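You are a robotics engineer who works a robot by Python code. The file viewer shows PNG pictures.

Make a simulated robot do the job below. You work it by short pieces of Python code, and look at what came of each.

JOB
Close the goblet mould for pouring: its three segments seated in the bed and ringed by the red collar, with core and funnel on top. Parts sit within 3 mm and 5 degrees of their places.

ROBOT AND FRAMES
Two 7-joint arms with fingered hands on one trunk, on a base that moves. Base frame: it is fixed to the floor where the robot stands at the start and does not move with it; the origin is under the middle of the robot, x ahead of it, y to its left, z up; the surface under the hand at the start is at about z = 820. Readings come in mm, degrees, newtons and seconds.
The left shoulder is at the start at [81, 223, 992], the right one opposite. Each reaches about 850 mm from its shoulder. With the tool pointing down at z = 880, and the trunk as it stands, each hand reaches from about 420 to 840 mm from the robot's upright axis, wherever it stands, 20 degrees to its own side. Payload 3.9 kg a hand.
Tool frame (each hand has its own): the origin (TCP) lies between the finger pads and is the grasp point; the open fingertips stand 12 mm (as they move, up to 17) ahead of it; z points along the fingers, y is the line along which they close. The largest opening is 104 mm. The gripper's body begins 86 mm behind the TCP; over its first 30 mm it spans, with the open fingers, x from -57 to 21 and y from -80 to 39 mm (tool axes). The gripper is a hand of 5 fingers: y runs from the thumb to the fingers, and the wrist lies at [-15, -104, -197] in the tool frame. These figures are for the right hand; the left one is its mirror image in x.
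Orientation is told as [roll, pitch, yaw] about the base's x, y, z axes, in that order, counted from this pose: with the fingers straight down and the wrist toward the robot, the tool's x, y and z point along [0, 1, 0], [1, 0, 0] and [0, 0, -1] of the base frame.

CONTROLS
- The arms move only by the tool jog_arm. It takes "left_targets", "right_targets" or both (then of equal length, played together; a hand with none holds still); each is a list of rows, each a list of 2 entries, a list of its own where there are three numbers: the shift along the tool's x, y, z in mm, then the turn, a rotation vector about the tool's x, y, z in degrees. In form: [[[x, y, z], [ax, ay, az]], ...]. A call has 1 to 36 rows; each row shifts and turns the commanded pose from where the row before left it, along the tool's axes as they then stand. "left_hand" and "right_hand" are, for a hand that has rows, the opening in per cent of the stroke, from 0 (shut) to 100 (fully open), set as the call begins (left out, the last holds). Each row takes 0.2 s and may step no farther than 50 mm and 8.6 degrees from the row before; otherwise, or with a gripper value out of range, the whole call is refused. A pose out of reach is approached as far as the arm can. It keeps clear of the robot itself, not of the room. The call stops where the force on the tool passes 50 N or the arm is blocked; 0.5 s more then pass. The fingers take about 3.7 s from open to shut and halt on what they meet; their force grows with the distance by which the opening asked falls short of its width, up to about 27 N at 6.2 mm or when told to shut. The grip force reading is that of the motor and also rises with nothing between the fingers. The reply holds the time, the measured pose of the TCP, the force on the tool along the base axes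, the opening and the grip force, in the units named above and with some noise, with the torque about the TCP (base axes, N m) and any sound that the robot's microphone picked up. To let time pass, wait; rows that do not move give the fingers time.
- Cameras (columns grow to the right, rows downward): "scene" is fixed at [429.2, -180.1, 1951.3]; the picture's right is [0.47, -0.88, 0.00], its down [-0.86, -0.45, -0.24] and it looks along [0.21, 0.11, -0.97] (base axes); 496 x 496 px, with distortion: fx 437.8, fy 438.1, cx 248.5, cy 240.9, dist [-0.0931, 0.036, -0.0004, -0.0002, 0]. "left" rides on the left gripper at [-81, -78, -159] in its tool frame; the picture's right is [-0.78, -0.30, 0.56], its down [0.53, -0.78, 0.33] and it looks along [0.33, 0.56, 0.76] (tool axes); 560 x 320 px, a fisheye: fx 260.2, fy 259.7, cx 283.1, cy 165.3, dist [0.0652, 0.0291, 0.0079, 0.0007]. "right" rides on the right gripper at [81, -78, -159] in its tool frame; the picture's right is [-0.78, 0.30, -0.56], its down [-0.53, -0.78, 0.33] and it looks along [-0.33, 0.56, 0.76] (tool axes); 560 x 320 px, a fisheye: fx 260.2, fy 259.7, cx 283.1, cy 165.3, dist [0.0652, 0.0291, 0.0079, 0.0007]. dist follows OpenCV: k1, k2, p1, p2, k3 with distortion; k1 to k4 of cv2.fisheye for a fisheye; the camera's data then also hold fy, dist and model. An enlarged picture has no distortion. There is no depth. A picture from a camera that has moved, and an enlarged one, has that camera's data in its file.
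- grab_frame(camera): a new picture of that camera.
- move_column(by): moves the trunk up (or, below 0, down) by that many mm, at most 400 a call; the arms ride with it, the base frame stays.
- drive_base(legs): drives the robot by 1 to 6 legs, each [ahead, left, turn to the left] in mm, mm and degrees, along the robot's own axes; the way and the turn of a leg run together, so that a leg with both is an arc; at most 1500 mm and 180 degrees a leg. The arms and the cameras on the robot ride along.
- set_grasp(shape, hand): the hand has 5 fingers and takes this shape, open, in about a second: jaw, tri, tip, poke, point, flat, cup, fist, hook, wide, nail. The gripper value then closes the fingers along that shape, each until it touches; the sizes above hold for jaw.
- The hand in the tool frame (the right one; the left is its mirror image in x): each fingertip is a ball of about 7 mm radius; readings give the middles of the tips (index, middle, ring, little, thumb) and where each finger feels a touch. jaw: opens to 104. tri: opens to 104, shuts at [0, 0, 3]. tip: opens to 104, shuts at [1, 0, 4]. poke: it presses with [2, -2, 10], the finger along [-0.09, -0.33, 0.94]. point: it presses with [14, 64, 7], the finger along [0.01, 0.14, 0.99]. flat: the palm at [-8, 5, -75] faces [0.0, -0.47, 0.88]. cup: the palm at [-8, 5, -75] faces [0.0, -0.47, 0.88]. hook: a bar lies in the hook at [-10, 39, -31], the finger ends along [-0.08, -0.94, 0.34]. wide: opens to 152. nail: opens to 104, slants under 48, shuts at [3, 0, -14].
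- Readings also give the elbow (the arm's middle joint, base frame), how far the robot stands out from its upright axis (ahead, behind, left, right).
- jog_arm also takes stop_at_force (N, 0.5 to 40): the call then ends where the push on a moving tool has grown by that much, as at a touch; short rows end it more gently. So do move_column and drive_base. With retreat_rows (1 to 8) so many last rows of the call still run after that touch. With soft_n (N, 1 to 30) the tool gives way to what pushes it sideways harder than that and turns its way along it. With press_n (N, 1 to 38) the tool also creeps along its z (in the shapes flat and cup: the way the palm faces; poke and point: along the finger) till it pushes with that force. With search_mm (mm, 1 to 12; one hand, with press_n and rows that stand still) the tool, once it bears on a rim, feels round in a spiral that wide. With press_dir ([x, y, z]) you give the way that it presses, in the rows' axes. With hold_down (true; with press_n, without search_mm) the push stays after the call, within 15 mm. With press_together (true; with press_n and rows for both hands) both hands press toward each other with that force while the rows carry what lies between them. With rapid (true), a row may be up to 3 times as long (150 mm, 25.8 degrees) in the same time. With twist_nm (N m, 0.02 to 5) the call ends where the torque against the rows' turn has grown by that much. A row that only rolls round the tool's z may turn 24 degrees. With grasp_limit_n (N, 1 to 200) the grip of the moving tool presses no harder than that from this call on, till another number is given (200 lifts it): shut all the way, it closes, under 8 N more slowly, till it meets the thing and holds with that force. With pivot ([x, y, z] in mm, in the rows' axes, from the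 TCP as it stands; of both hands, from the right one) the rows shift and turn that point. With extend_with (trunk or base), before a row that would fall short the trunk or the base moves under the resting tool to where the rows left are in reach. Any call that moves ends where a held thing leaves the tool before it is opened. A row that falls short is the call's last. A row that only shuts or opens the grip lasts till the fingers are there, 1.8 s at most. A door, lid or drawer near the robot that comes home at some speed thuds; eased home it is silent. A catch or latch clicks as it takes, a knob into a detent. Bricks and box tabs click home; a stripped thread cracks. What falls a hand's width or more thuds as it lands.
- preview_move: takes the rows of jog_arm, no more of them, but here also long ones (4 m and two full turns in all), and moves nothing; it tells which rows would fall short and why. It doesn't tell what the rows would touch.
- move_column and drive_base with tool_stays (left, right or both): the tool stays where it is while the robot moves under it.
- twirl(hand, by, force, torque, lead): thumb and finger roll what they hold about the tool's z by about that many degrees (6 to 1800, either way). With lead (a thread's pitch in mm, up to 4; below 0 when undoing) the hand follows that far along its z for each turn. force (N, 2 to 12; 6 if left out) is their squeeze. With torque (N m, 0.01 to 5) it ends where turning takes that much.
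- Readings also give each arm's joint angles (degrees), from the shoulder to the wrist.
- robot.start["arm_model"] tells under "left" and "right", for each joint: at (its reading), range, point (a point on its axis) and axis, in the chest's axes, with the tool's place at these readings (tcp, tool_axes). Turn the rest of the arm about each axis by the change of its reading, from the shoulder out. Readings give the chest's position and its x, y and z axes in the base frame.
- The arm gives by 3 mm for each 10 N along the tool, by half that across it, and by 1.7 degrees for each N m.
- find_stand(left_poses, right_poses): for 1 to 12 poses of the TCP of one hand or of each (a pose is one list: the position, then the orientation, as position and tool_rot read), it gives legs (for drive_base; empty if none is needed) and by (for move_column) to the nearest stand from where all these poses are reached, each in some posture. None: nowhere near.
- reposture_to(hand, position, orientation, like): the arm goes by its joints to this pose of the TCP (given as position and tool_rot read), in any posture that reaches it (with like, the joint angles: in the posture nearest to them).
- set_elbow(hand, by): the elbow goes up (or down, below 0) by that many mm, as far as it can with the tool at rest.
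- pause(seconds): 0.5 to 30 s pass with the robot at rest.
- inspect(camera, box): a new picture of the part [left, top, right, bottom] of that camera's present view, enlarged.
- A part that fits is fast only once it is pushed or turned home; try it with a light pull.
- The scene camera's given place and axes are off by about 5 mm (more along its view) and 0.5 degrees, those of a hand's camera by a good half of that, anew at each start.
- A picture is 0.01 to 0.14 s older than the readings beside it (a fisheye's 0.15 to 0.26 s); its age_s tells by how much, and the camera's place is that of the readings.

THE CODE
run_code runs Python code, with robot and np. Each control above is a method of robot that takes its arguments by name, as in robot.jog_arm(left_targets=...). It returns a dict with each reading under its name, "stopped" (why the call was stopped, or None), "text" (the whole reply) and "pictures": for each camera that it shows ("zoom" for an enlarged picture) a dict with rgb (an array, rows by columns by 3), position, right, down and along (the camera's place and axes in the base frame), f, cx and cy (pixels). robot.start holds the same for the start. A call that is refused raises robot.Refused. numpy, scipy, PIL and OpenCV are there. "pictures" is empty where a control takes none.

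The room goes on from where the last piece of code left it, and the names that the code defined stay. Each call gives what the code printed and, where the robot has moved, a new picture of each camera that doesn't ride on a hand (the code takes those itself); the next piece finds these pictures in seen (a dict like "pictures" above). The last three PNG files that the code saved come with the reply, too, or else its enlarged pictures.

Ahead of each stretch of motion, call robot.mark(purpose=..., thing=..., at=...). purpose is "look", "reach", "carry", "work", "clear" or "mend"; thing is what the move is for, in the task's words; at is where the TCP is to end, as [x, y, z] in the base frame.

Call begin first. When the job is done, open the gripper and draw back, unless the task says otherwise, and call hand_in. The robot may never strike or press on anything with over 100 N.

Request:
begin()

```text
The code runs in /workdir/runs/start0.
clock: 0.0
left_position: [452.8, 168.2, 1104.7]
left_tool_rot: [-0.1, 0.2, 0.0]
left_ft_force: [-0.1, 0.2, 0.1]
left_wrist_torque: [0.0, 0.0, 0.0]
left_grip_width: 103.9
left_grasp_force: 0.1
left_shape: jaw
left_fingertips: [[-5.7, 57.7, 2.9], [11.0, 59.3, 4.4], [27.7, 59.7, 0.2], [42.1, 56.6, -19.5], [0.1, -58.7, 2.0]]
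left_joint angles: [130.5, 40.0, -58.9, 106.5, 88.3, -115.3, 63.8]
left_elbow: [312.9, 419.3, 1114.6]
right_position: [441.2, -243.7, 1061.3]
right_tool_rot: [0.0, 0.1, 0.0]
right_ft_force: [0.3, -0.1, -1.2]
right_wrist_torque: [-0.02, -0.03, -0.02]
right_grip_width: 103.6
right_grasp_force: 0.0
right_shape: jaw
right_fingertips: [[5.3, 58.4, 3.6], [-11.4, 58.7, 4.7], [-27.8, 58.8, 0.9], [-42.7, 56.9, -19.8], [0.7, -58.9, 1.8]]
right_joint angles: [119.4, 53.4, -49.9, 115.4, -92.8, 115.3, -123.2]
right_elbow: [276.1, -477.1, 1058.5]
trunk travel left (down, up): [-125.0, 267.0]
robot x, y, heading: [-1.6, 0.0, -0.2]
stands out: [528.0, 439.0, 497.0, 556.0]
chest position: [44.6, -0.7, 999.8]
chest axes: [[0.9679, 0.0001, -0.2513], [0.0, 1.0, 0.0004], [0.2513, -0.0004, 0.9679]]
at 0 s; pictures: scene
```

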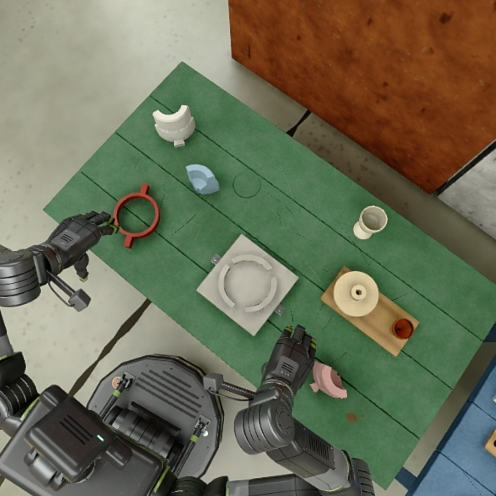

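```python
from PIL import Image
import cv2
print(robot.start.keys())
p=robot.start['pictures']['scene']; print({k:v for k,v in p.items() if k!='rgb'})
def zoom(cam,box,name):
    r=robot.inspect(camera=cam,box=box)
    z=r['pictures']['zoom']
    Image.fromarray(z['rgb']).save(name+'.png')
    return z
Z={}
Z['bed']=zoom('scene',[188,225,308,345],'bed')
Z['board']=zoom('scene',[310,250,430,370],'board')
Z['seg']=zoom('scene',[135,95,245,205],'seg')
print({k:v for k,v in Z['bed'].items() if k!='rgb'},Z['bed']['rgb'].shape)
print(robot.start['arm_model'])
```

```text
dict_keys(['stopped', 'text', 'clock', 'left_position', 'left_tool_rot', 'left_ft_force', 'left_wrist_torque', 'left_grip_width', 'left_grasp_force', 'left_shape', 'left_fingertips', 'left_joint angles', 'left_elbow', 'right_position', 'right_tool_rot', 'right_ft_force', 'right_wrist_torque', 'right_grip_width', 'right_grasp_force', 'right_shape', 'right_fingertips', 'right_joint angles', 'right_elbow', 'trunk travel left (down, up)', 'robot x, y, heading', 'stands out', 'chest position', 'chest axes', 'pictures', 'arm_model'])
{'position': array([ 429.2, -180.1, 1951.3]), 'right': array([ 0.4669, -0.8843,  0.    ]), 'down': array([-0.8591, -0.4535, -0.2373]), 'along': array([ 0.2098,  0.1108, -0.9714]), 'f': 437.8, 'cx': 248.5, 'cy': 240.9, 'fy': 438.1, 'dist': array([-0.0931,  0.036 , -0.0004, -0.0002,  0.    ]), 'model': 'radial', 'age_s': 0.093}
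{'position': array([ 429.2, -180.1, 1951.3]), 'right': array([ 0.4669, -0.8843,  0.    ]), 'down': array([-0.8591, -0.4535, -0.2373]), 'along': array([ 0.2098,  0.1108, -0.9714]), 'f': 1796.6, 'cx': 250.0, 'cy': 65.7, 'age_s': 0.093} (496, 496, 3)
{'left': {'at': [130.5, 39.97, -58.92, 106.49, 88.34, -115.26, 63.84], 'range': [[-66.0, 170.0], [-23.0, 147.0], [-147.0, 147.0], [2.0, 144.0], [-164.0, 164.0], [-115.0, 115.0], [-172.0, 172.0]], 'point': [[37.8, 153.9, 0.2], [37.8, 223.4, 0.2], [95.0, 286.6, 49.2], [230.0, 420.8, 178.5], [233.2, 350.9, 248.3], [215.4, 184.0, 367.1], [258.5, 184.0, 332.9]], 'axis': [[-0.0001, -1.0, 0.0004], [-0.651, 0.0003, 0.7591], [-0.5818, -0.6425, -0.4987], [0.8092, -0.3958, -0.4341], [0.0869, 0.8115, -0.5778], [-0.5573, -0.4412, -0.7034], [-0.7839, 0.0002, 0.6209]], 'slides': [False, False, False, False, False, False, False], 'tcp': [366.2, 168.9, 202.6], 'tool_axes': [[0.0, 1.0, -0.0004], [0.9676, 0.0001, 0.2523], [0.2523, -0.0004, -0.9676]]}, 'right': {'at': [119.43, 53.41, -49.93, 115.44, -92.82, 115.25, -123.2], 'range': [[-66.0, 170.0], [-23.0, 147.0], [-147.0, 147.0], [2.0, 144.0], [-164.0, 164.0], [-115.0, 115.0], [-172.0, 172.0]], 'point': [[37.8, -153.2, 0.3], [37.8, -222.7, 0.3], [88.7, -301.6, 29.2], [211.9, -476.6, 114.0], [220.6, -413.9, 189.9], [215.1, -258.2, 324.1], [258.2, -258.2, 289.9]], 'axis': [[-0.0001, -1.0, 0.0004], [0.4932, -0.0004, -0.8699], [0.5185, -0.8029, 0.2943], [-0.8271, -0.3835, 0.4109], [-0.0267, 0.757, 0.6528], [-0.52, 0.5472, -0.6559], [0.7836, -0.0001, -0.6213]], 'slides': [False, False, False, False, False, False, False], 'tcp': [365.8, -243.2, 159.5], 'tool_axes': [[-0.0002, 1.0, -0.0004], [0.9678, 0.0003, 0.2519], [0.2519, -0.0003, -0.9678]]}}
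at 0 s; pictures: bed.png, board.png, seg.png
```

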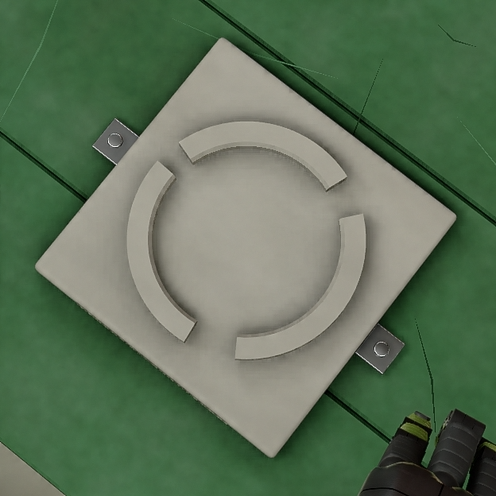

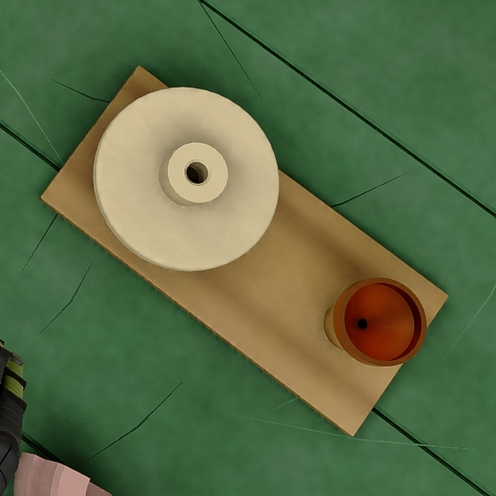

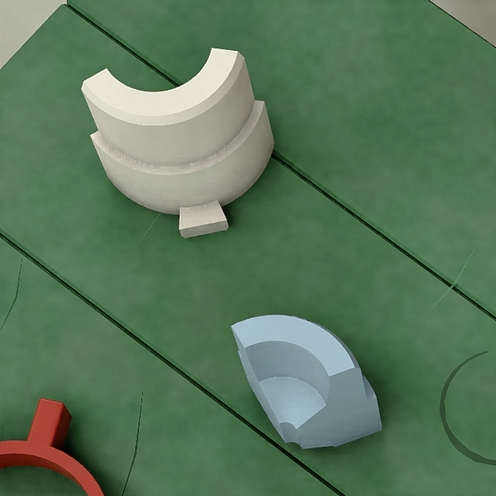

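```python
Z['pink']=zoom('scene',[290,340,370,420],'pink')
Z['collar']=zoom('scene',[95,175,178,258],'collar')
Z['gob']=zoom('scene',[330,180,412,262],'gob')
```

```text
at 0 s; pictures: pink.png, collar.png, gob.png
```

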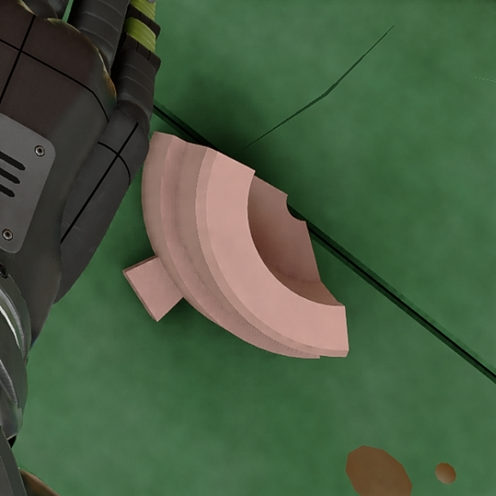

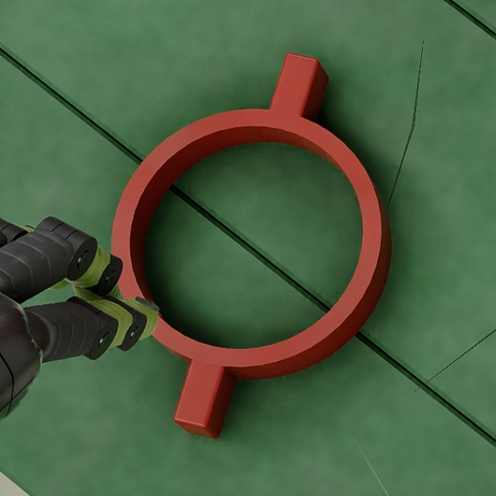

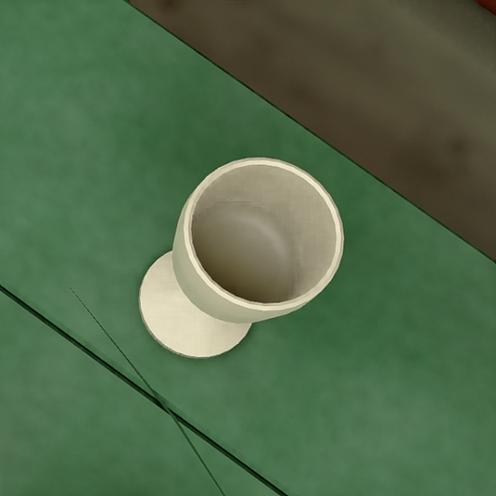

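```python
def grab(cam,name=None,s=2):
    r=robot.grab_frame(camera=cam)
    z=r['pictures'][cam]
    if name:
        im=Image.fromarray(z['rgb']); im.resize((im.width*s,im.height*s),Image.LANCZOS).save(name+'.png')
    return z
L0=grab('left','L0'); R0=grab('right','R0'); S0=grab('scene','S0')
print({k:v for k,v in L0.items() if k!='rgb'})
print({k:v for k,v in R0.items() if k!='rgb'})
```

```text
{'position': array([ 373.3,   87.4, 1262.4]), 'right': array([-0.2983, -0.775 , -0.5573]), 'down': array([-0.777 ,  0.5362, -0.3298]), 'along': array([ 0.5544,  0.3345, -0.7621]), 'f': 260.2, 'cx': 283.1, 'cy': 165.3, 'fy': 259.7, 'dist': array([0.0652, 0.0291, 0.0079, 0.0007]), 'model': 'fisheye', 'age_s': 0.176}
{'position': array([ 363.2, -164.4, 1221.6]), 'right': array([ 0.2966, -0.7766,  0.5557]), 'down': array([-0.7783, -0.5337, -0.3305]), 'along': array([ 0.5534, -0.3345, -0.7629]), 'f': 260.2, 'cx': 283.1, 'cy': 165.3, 'fy': 259.7, 'dist': array([0.0652, 0.0291, 0.0079, 0.0007]), 'model': 'fisheye', 'age_s': 0.227}
at 0 s; pictures: L0.png, R0.png, S0.png
```

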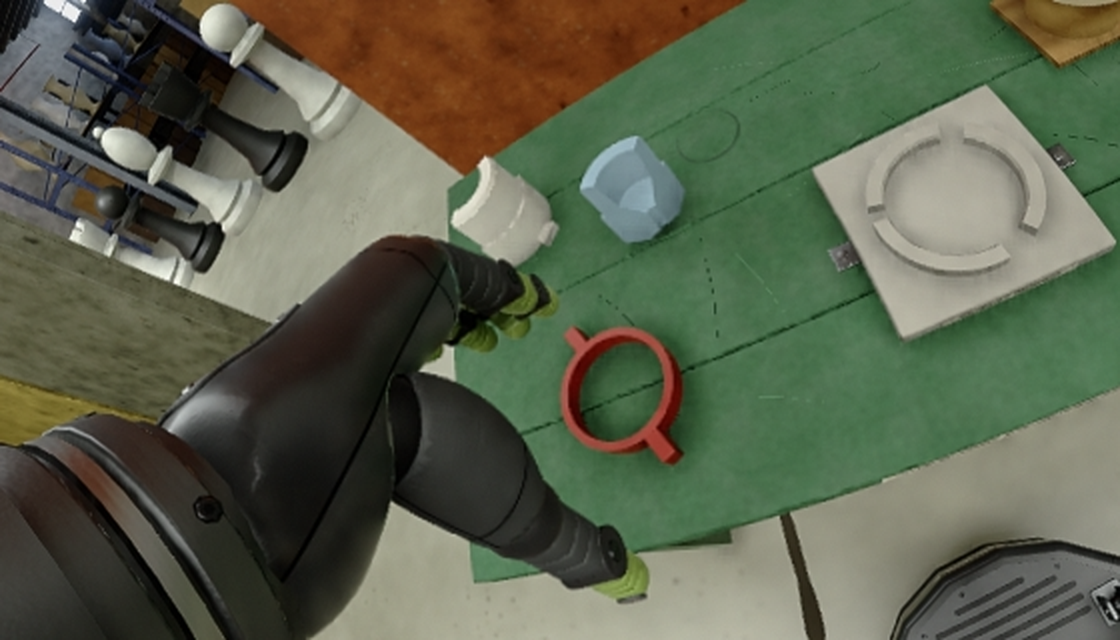

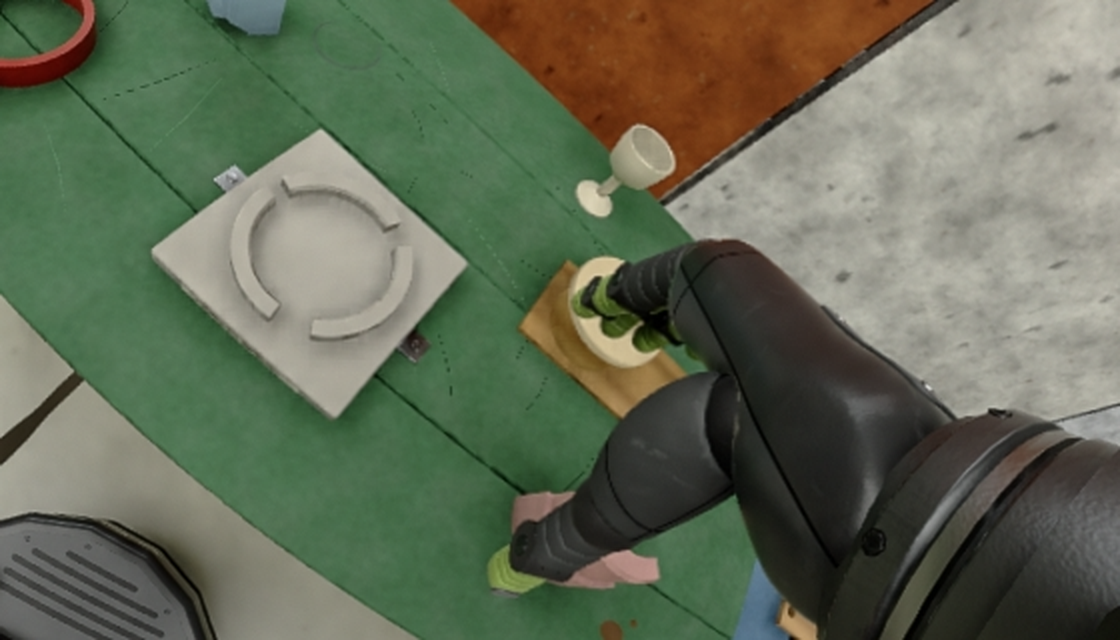

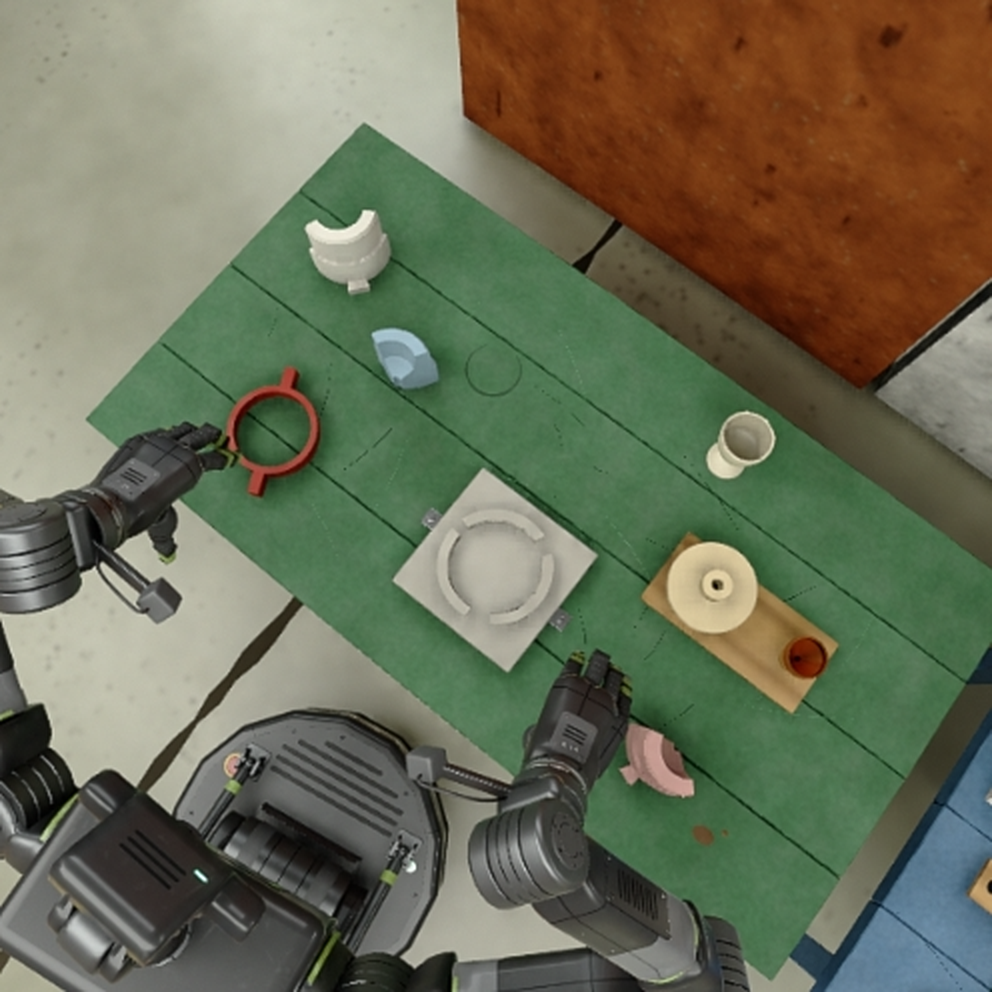

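```python
Z['Lbed']=zoom('left',[400,25,560,185],'Lbed')
Z['Rbed']=zoom('right',[72,55,237,220],'Rbed')
Z['Lseg']=zoom('left',[215,45,355,145],'Lseg')
for k in ['Lbed','Rbed','Lseg']:
    print({a:v for a,v in Z[k].items() if a!='rgb'},Z[k]['rgb'].shape)
```

```text
{'position': array([ 373.3,   87.4, 1262.4]), 'right': array([-0.2983, -0.775 , -0.5573]), 'down': array([-0.777 ,  0.5362, -0.3298]), 'along': array([ 0.5544,  0.3345, -0.7621]), 'f': 497.6, 'cx': -236.7, 'cy': 456.0, 'age_s': 0.176} (560, 560, 3)
{'position': array([ 363.2, -164.4, 1221.6]), 'right': array([ 0.2966, -0.7766,  0.5557]), 'down': array([-0.7783, -0.5337, -0.3305]), 'along': array([ 0.5534, -0.3345, -0.7629]), 'f': 662.0, 'cx': 678.3, 'cy': 372.8, 'age_s': 0.227} (560, 560, 3)
{'position': array([ 373.3,   87.4, 1262.4]), 'right': array([-0.2983, -0.775 , -0.5573]), 'down': array([-0.777 ,  0.5362, -0.3298]), 'along': array([ 0.5544,  0.3345, -0.7621]), 'f': 962.9, 'cx': 271.9, 'cy': 558.9, 'age_s': 0.176} (560, 560, 3)
at 0 s; pictures: Lbed.png, Rbed.png, Lseg.png
```

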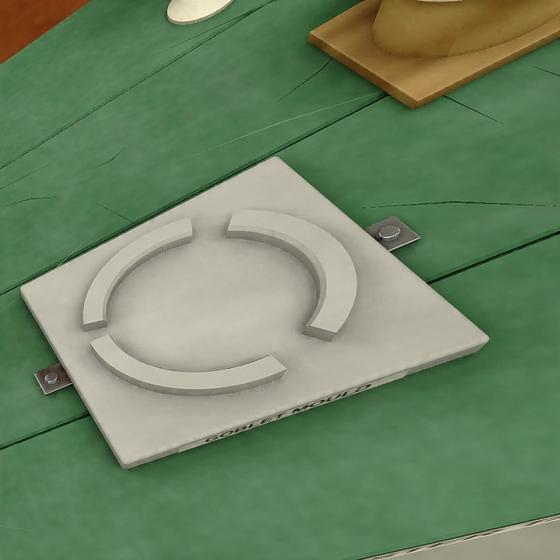

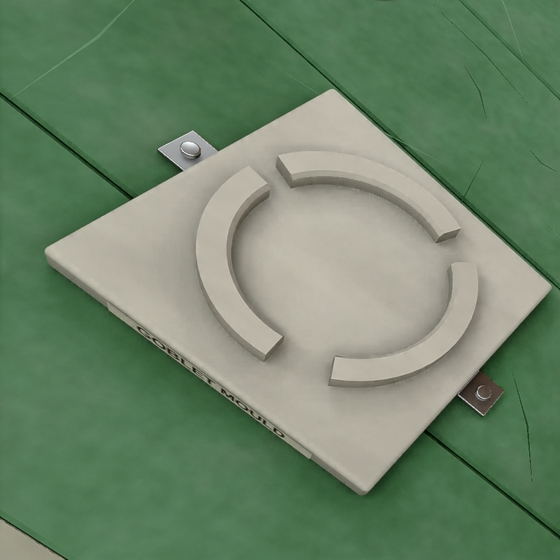

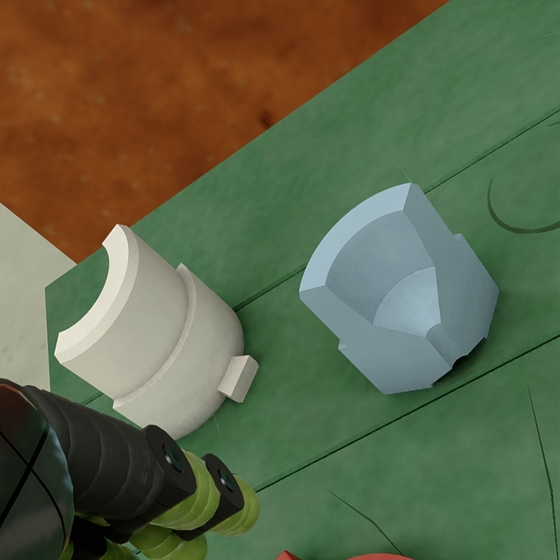

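```python
Z['Rboard']=zoom('right',[250,115,350,215],'Rboard')
Z['Lcollar']=zoom('left',[270,155,355,240],'Lcollar')
Z['Rpink']=zoom('right',[245,225,340,320],'Rpink')
```

```text
at 0 s; pictures: Rboard.png, Lcollar.png, Rpink.png
```

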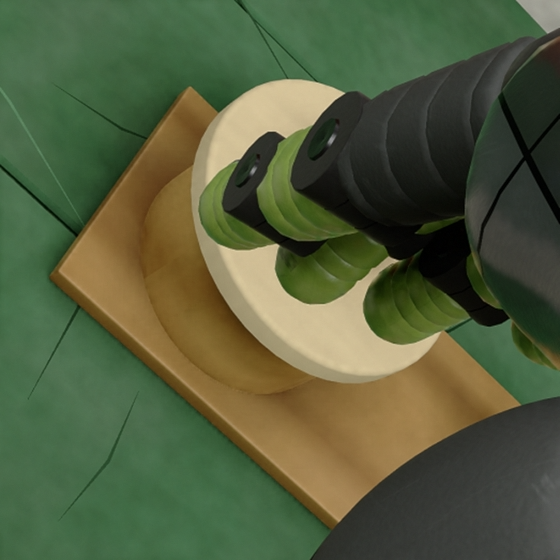

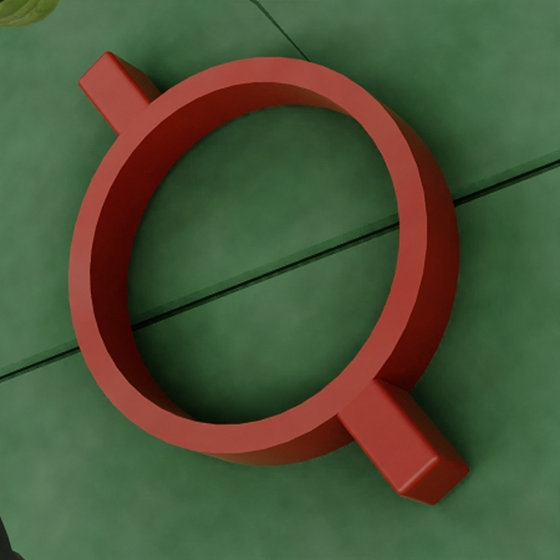

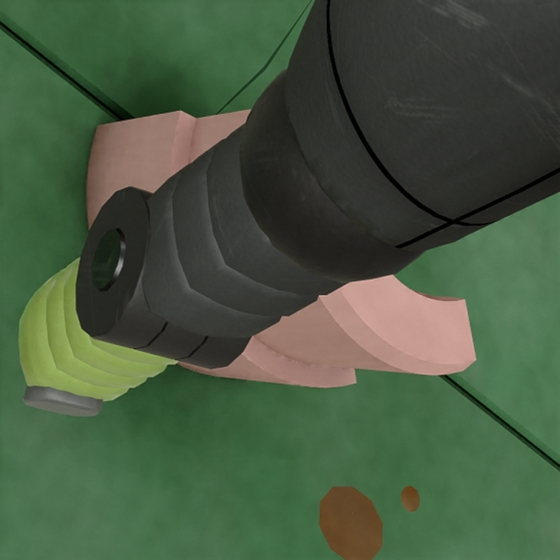

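```python
Z['white']=zoom('scene',[144,96,204,156],'white')
Z['blue']=zoom('scene',[175,152,231,208],'blue')
Z['funnel']=zoom('scene',[376,303,428,355],'funnel')
```

```text
at 0 s; pictures: white.png, blue.png, funnel.png
```

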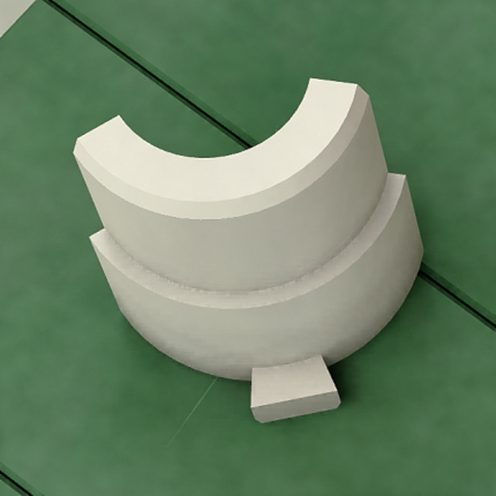

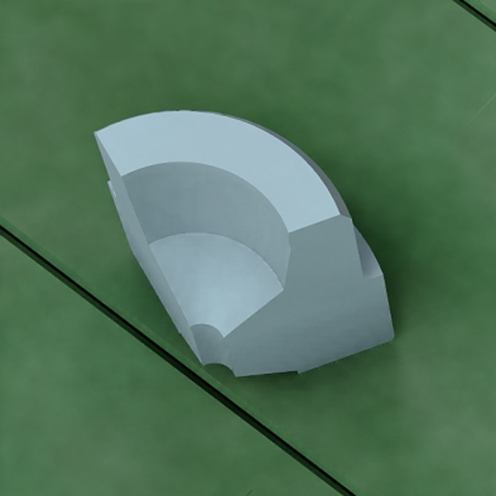

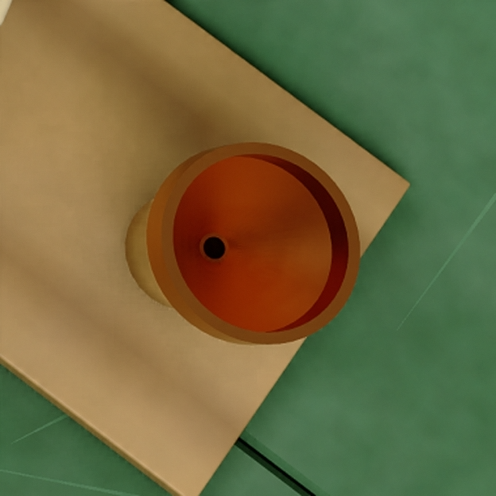

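```python
from scipy.spatial.transform import Rotation as Rot
from scipy.optimize import least_squares
np.set_printoptions(precision=2,suppress=True,linewidth=150)
def camR(c):
    M=np.array([c['right'],c['down'],c['along']]).T
    U,_,Vt=np.linalg.svd(M); return U@Vt
def ray(c,uv):
    uv=np.array(uv,float).reshape(-1,1,2)
    K=np.array([[c['f'],0,c['cx']],[0,c.get('fy',c['f']),c['cy']],[0,0,1]])
    m=c.get('model')
    if m=='fisheye': n=cv2.fisheye.undistortPoints(uv,K,np.array(c['dist']))
    elif m=='radial': n=cv2.undistortPoints(uv,K,np.array(c['dist']))
    else: n=cv2.undistortPoints(uv,K,None)
    n=n.reshape(-1,2); d=np.c_[n,np.ones(len(n))]@camR(c).T
    d/=np.linalg.norm(d,axis=1)[:,None]
    return d if len(d)>1 else d[0]
def proj(c,P):
    P=np.array(P,float).reshape(-1,3)
    q=(P-c['position'])@camR(c)
    K=np.array([[c['f'],0,c['cx']],[0,c.get('fy',c['f']),c['cy']],[0,0,1]])
    m=c.get('model')
    if m=='fisheye': u=cv2.fisheye.projectPoints(q.reshape(-1,1,3),np.zeros(3),np.zeros(3),K,np.array(c['dist']))[0]
    elif m=='radial': u=cv2.projectPoints(q,np.zeros(3),np.zeros(3),K,np.array(c['dist']))[0]
    else: u=np.c_[q[:,0]/q[:,2]*K[0,0]+K[0,2],q[:,1]/q[:,2]*K[1,1]+K[1,2]]
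    return u.reshape(-1,2)
def onz(c,uv,z):
    d=np.atleast_2d(ray(c,uv)); t=(z-c['position'][2])/d[:,2]
    r=c['position']+d*t[:,None]
    return r if len(r)>1 else r[0]
def tri(*obs):
    A=np.zeros((3,3)); b=np.zeros(3)
    for c,uv in obs:
        d=ray(c,uv); M=np.eye(3)-np.outer(d,d); A+=M; b+=M@c['position']
    P=np.linalg.solve(A,b)
    e=[np.linalg.norm(np.cross(P-c['position'],ray(c,uv))) for c,uv in obs]
    return P,np.array(e)
S,L,R=Z['bed'],Z['Lbed'],Z['Rbed']
cor=[((221,37),(21,287),(332,89)),((457,216),(277,156),(552,287)),((272,458),(489,338),(363,490)),((35,266),(126,466),(45,250)),
((115,140),(51,377),(190,149)),((381,349),(390,231),(484,393))]
for s,l,r in cor:
    print(tri((S,s),(L,l),(R,r)), tri((L,l),(R,r))[0], tri((S,s),(L,l))[0], tri((S,s),(R,r))[0])
def crop(c,box,name,s=4,pts=None,lines=None,grid=20,gain=None):
    x0,y0,x1,y1=box
    im=c['rgb'][y0:y1,x0:x1]
    if gain: 
        lo,hi=gain; im=np.clip((im.astype(float)-lo)*255/(hi-lo),0,255).astype(np.uint8)
    im=cv2.resize(im,None,fx=s,fy=s,interpolation=cv2.INTER_CUBIC).copy()
    T=lambda p:(int(round(((p[0]-x0+.5)*s-.5)*8)),int(round(((p[1]-y0+.5)*s-.5)*8)))
    if grid:
        for x in range((x0//grid+1)*grid,x1,grid):
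            X=int((x-x0+.5)*s); cv2.line(im,(X,0),(X,8),(255,255,0),1); cv2.putText(im,str(x),(X-12,20),0,.38,(255,255,0),1)
            for y in range((y0//grid+1)*grid,y1,grid):
                cv2.circle(im,(X,int((y-y0+.5)*s)),1,(255,0,255),-1)
        for y in range((y0//grid+1)*grid,y1,grid):
            Y=int((y-y0+.5)*s); cv2.line(im,(0,Y),(8,Y),(255,255,0),1); cv2.putText(im,str(y),(10,Y+4),0,.38,(255,255,0),1)
    if lines is not None:
        for l in lines:
            cv2.polylines(im,[np.array([T(p) for p in l],np.int32)],False,(255,0,0) if not gain else (255,0,0),1,cv2.LINE_AA,3)
    if pts is not None:
        for p in pts: cv2.circle(im,T(p),12,(0,0,255),-1,cv2.LINE_AA,3)
    Image.fromarray(im).save(name+'.png')
crop(S,(110,105,385,380),'c1',4)
crop(L,(70,180,370,410),'c2',4)
crop(R,(185,135,490,400),'c3',4)
```

```text
(array([682.57, -29.22, 823.36]), array([3.71, 1.05, 3.81])) [688.53 -30.82 816.45] [679.28 -27.03 830.08] [682.23 -29.35 822.87]
(array([ 647.3 , -216.03,  827.  ]), array([3.06, 1.46, 4.36])) [ 654.   -221.42  817.62] [ 646.13 -213.16  828.38] [ 644.71 -216.14  833.52]
(array([ 461.4 , -182.01,  827.38]), array([3.3 , 1.02, 4.03])) [ 464.07 -186.23  818.97] [ 460.34 -178.92  830.74] [ 458.69 -181.95  846.3 ]
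(array([496.48,   4.95, 817.25]), array([3.82, 1.58, 3.82])) [497.97   3.31 814.01] [493.74   6.48 826.09] [497.94   6.49 813.33]
(array([592.82,   0.69, 812.24]), array([3.77, 0.82, 3.57])) [596.92  -0.46 806.25] [589.54   2.44 820.89] [592.64   0.79 811.45]
(array([ 551.79, -211.98,  819.97]), array([3.76, 1.61, 5.15])) [ 557.57 -218.49  808.06] [ 550.52 -208.27  822.67] [ 548.36 -211.77  832.28]
at 0 s; pictures: c1.png, c2.png, c3.png
```

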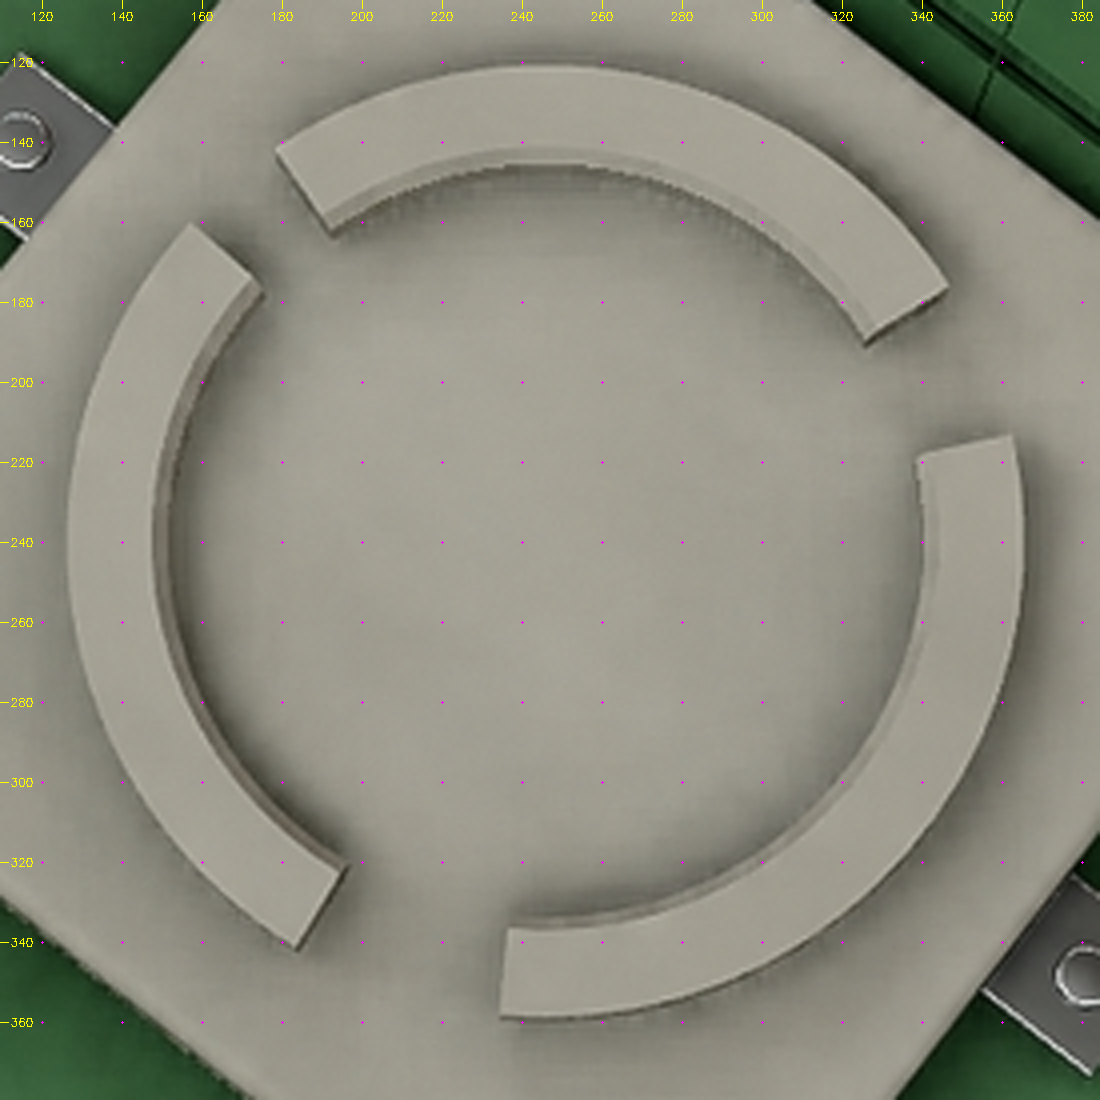

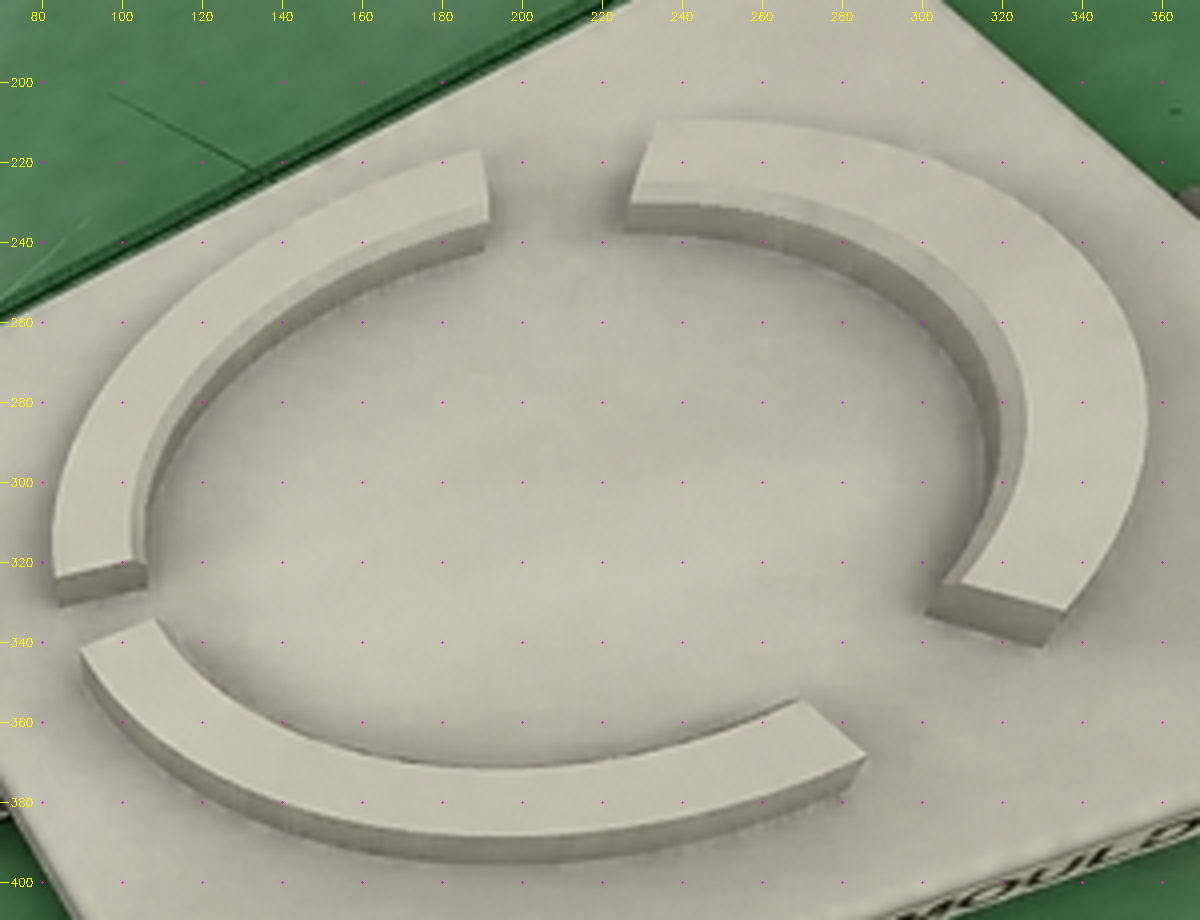

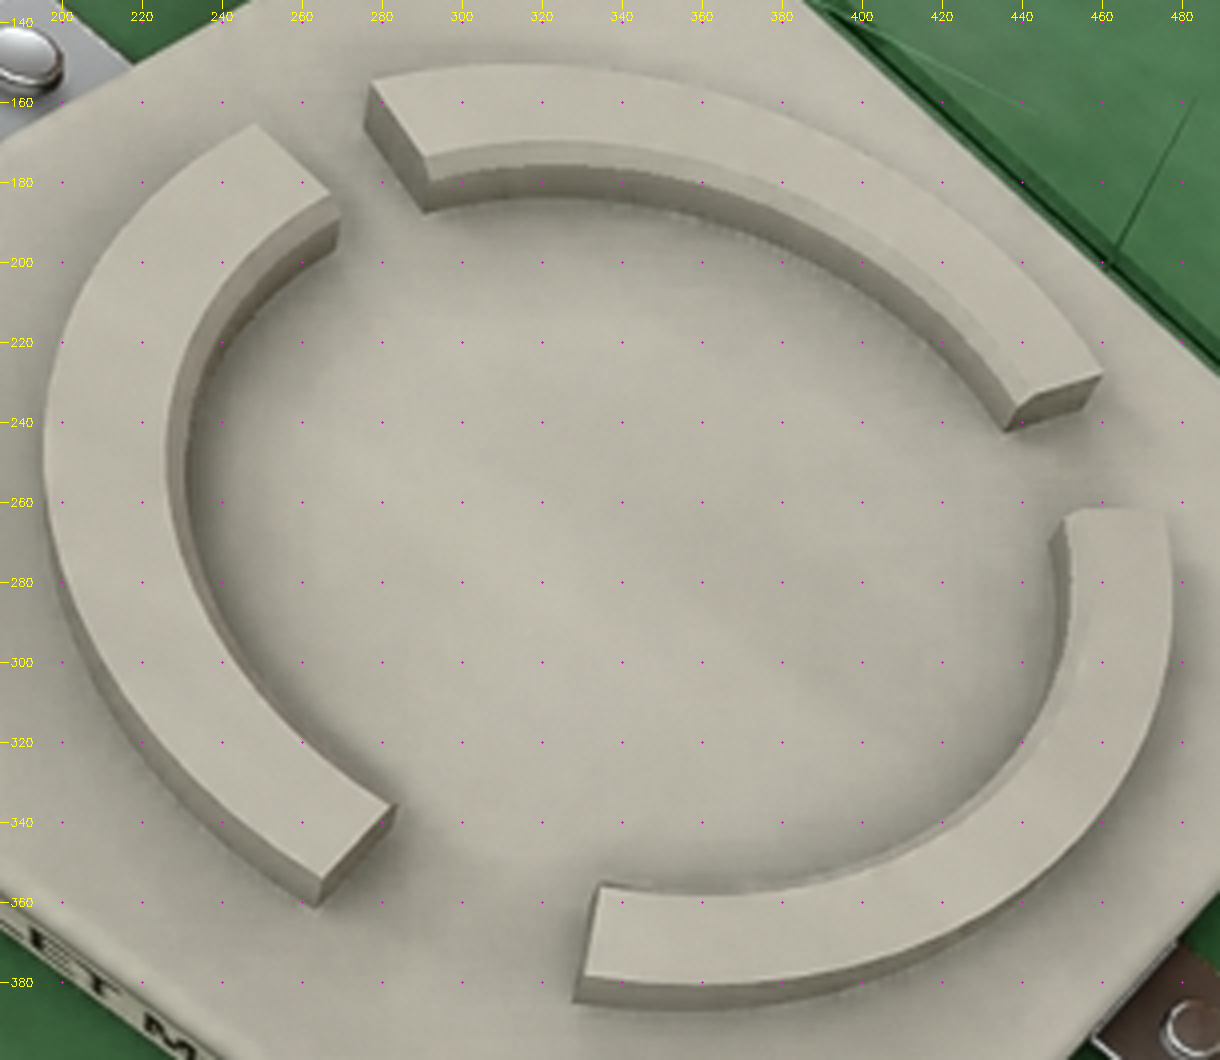

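```python
crop(Z['white'],(60,60,440,440),'c1',3)
crop(Z['blue'],(80,90,410,390),'c2',3)
crop(Z['Lseg'],(40,170,510,450),'c3',3)
```

```text
at 0 s; pictures: c1.png, c2.png, c3.png
```

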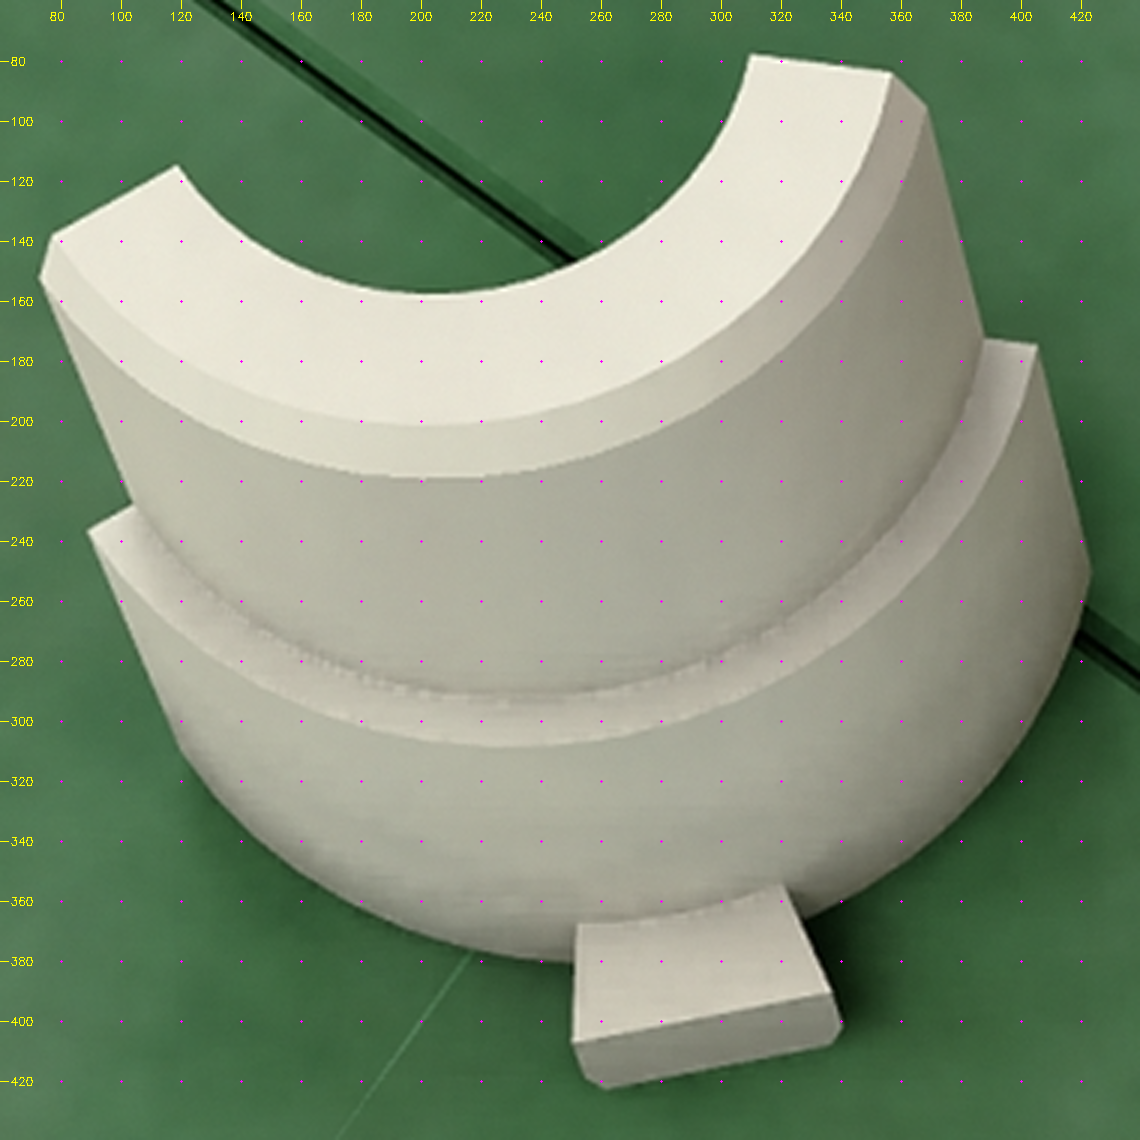

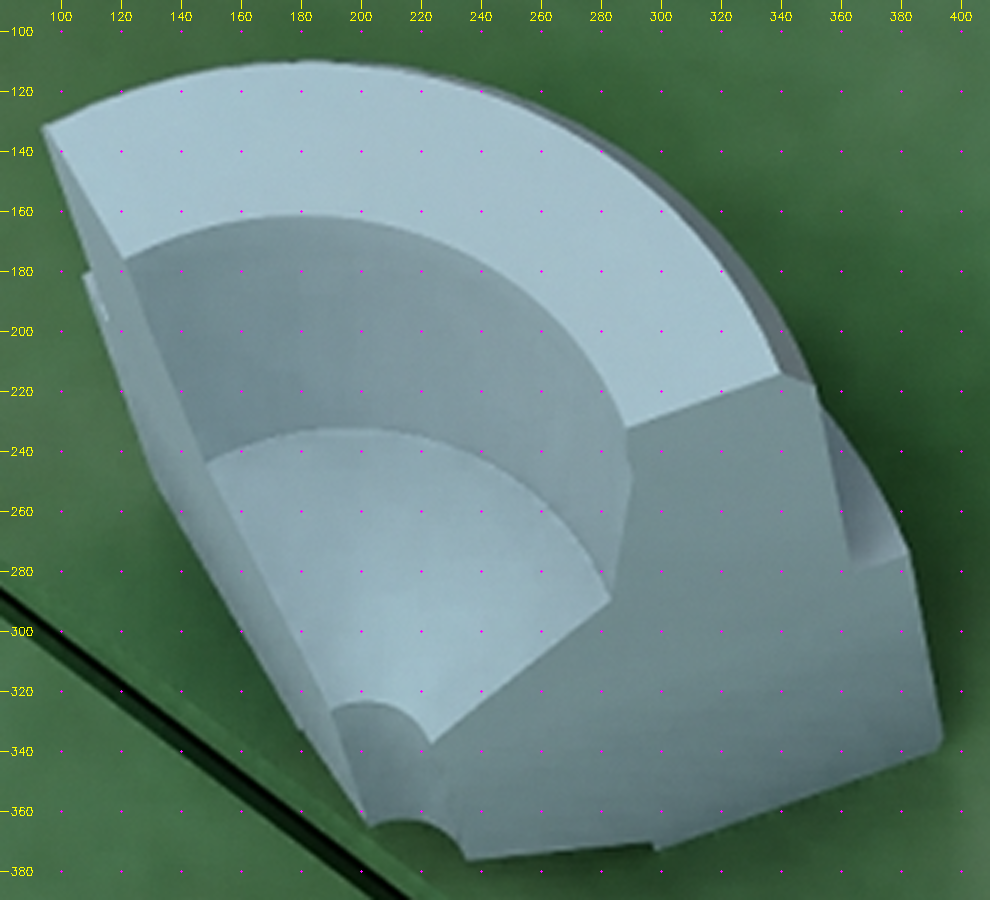

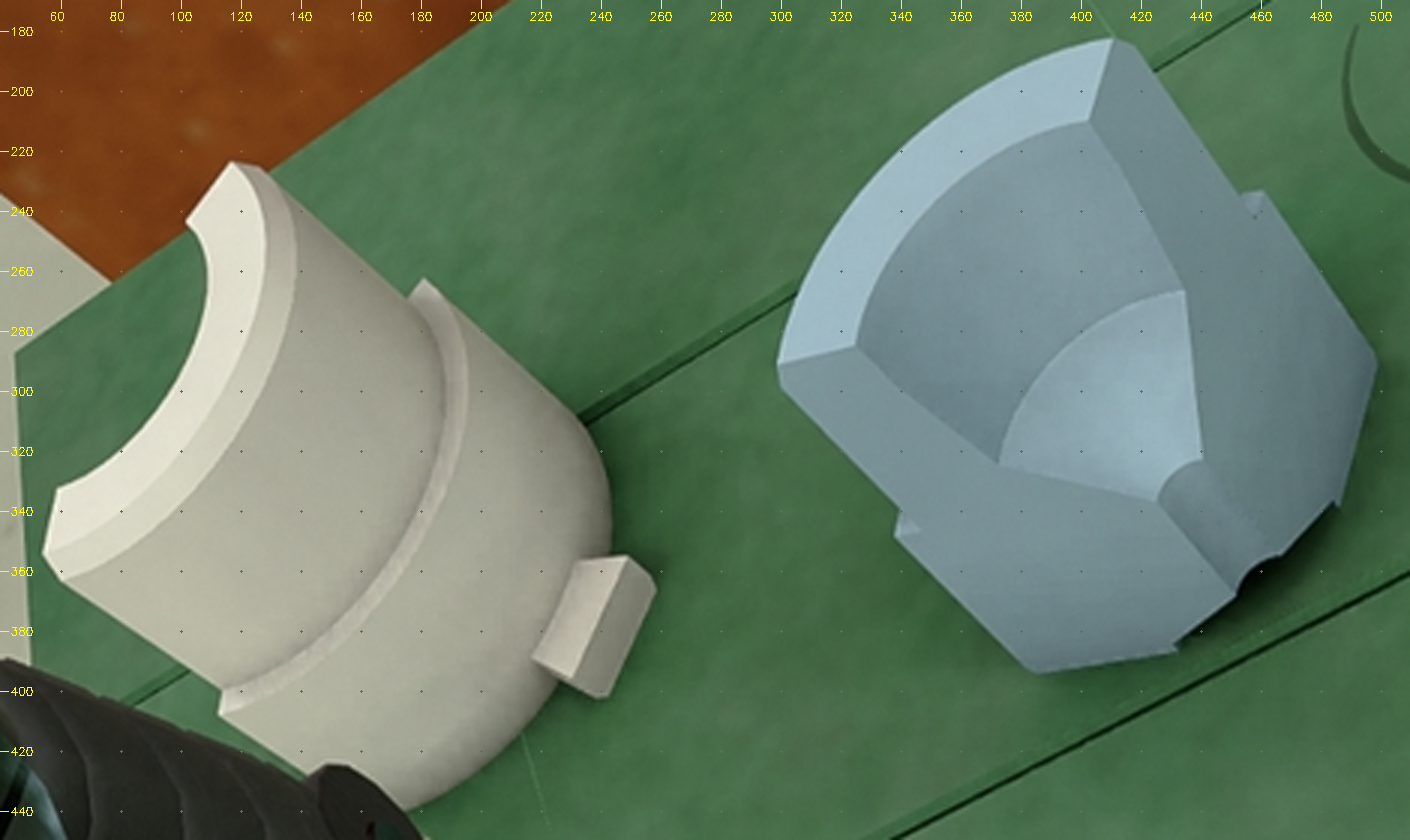

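```python
crop(Z['pink'],(110,115,365,375),'c1',4)
crop(Z['Rpink'],(70,90,490,410),'c2',3)
crop(Z['board'],(30,55,300,290),'c3',4)
```

```text
at 0 s; pictures: c1.png, c2.png, c3.png
```

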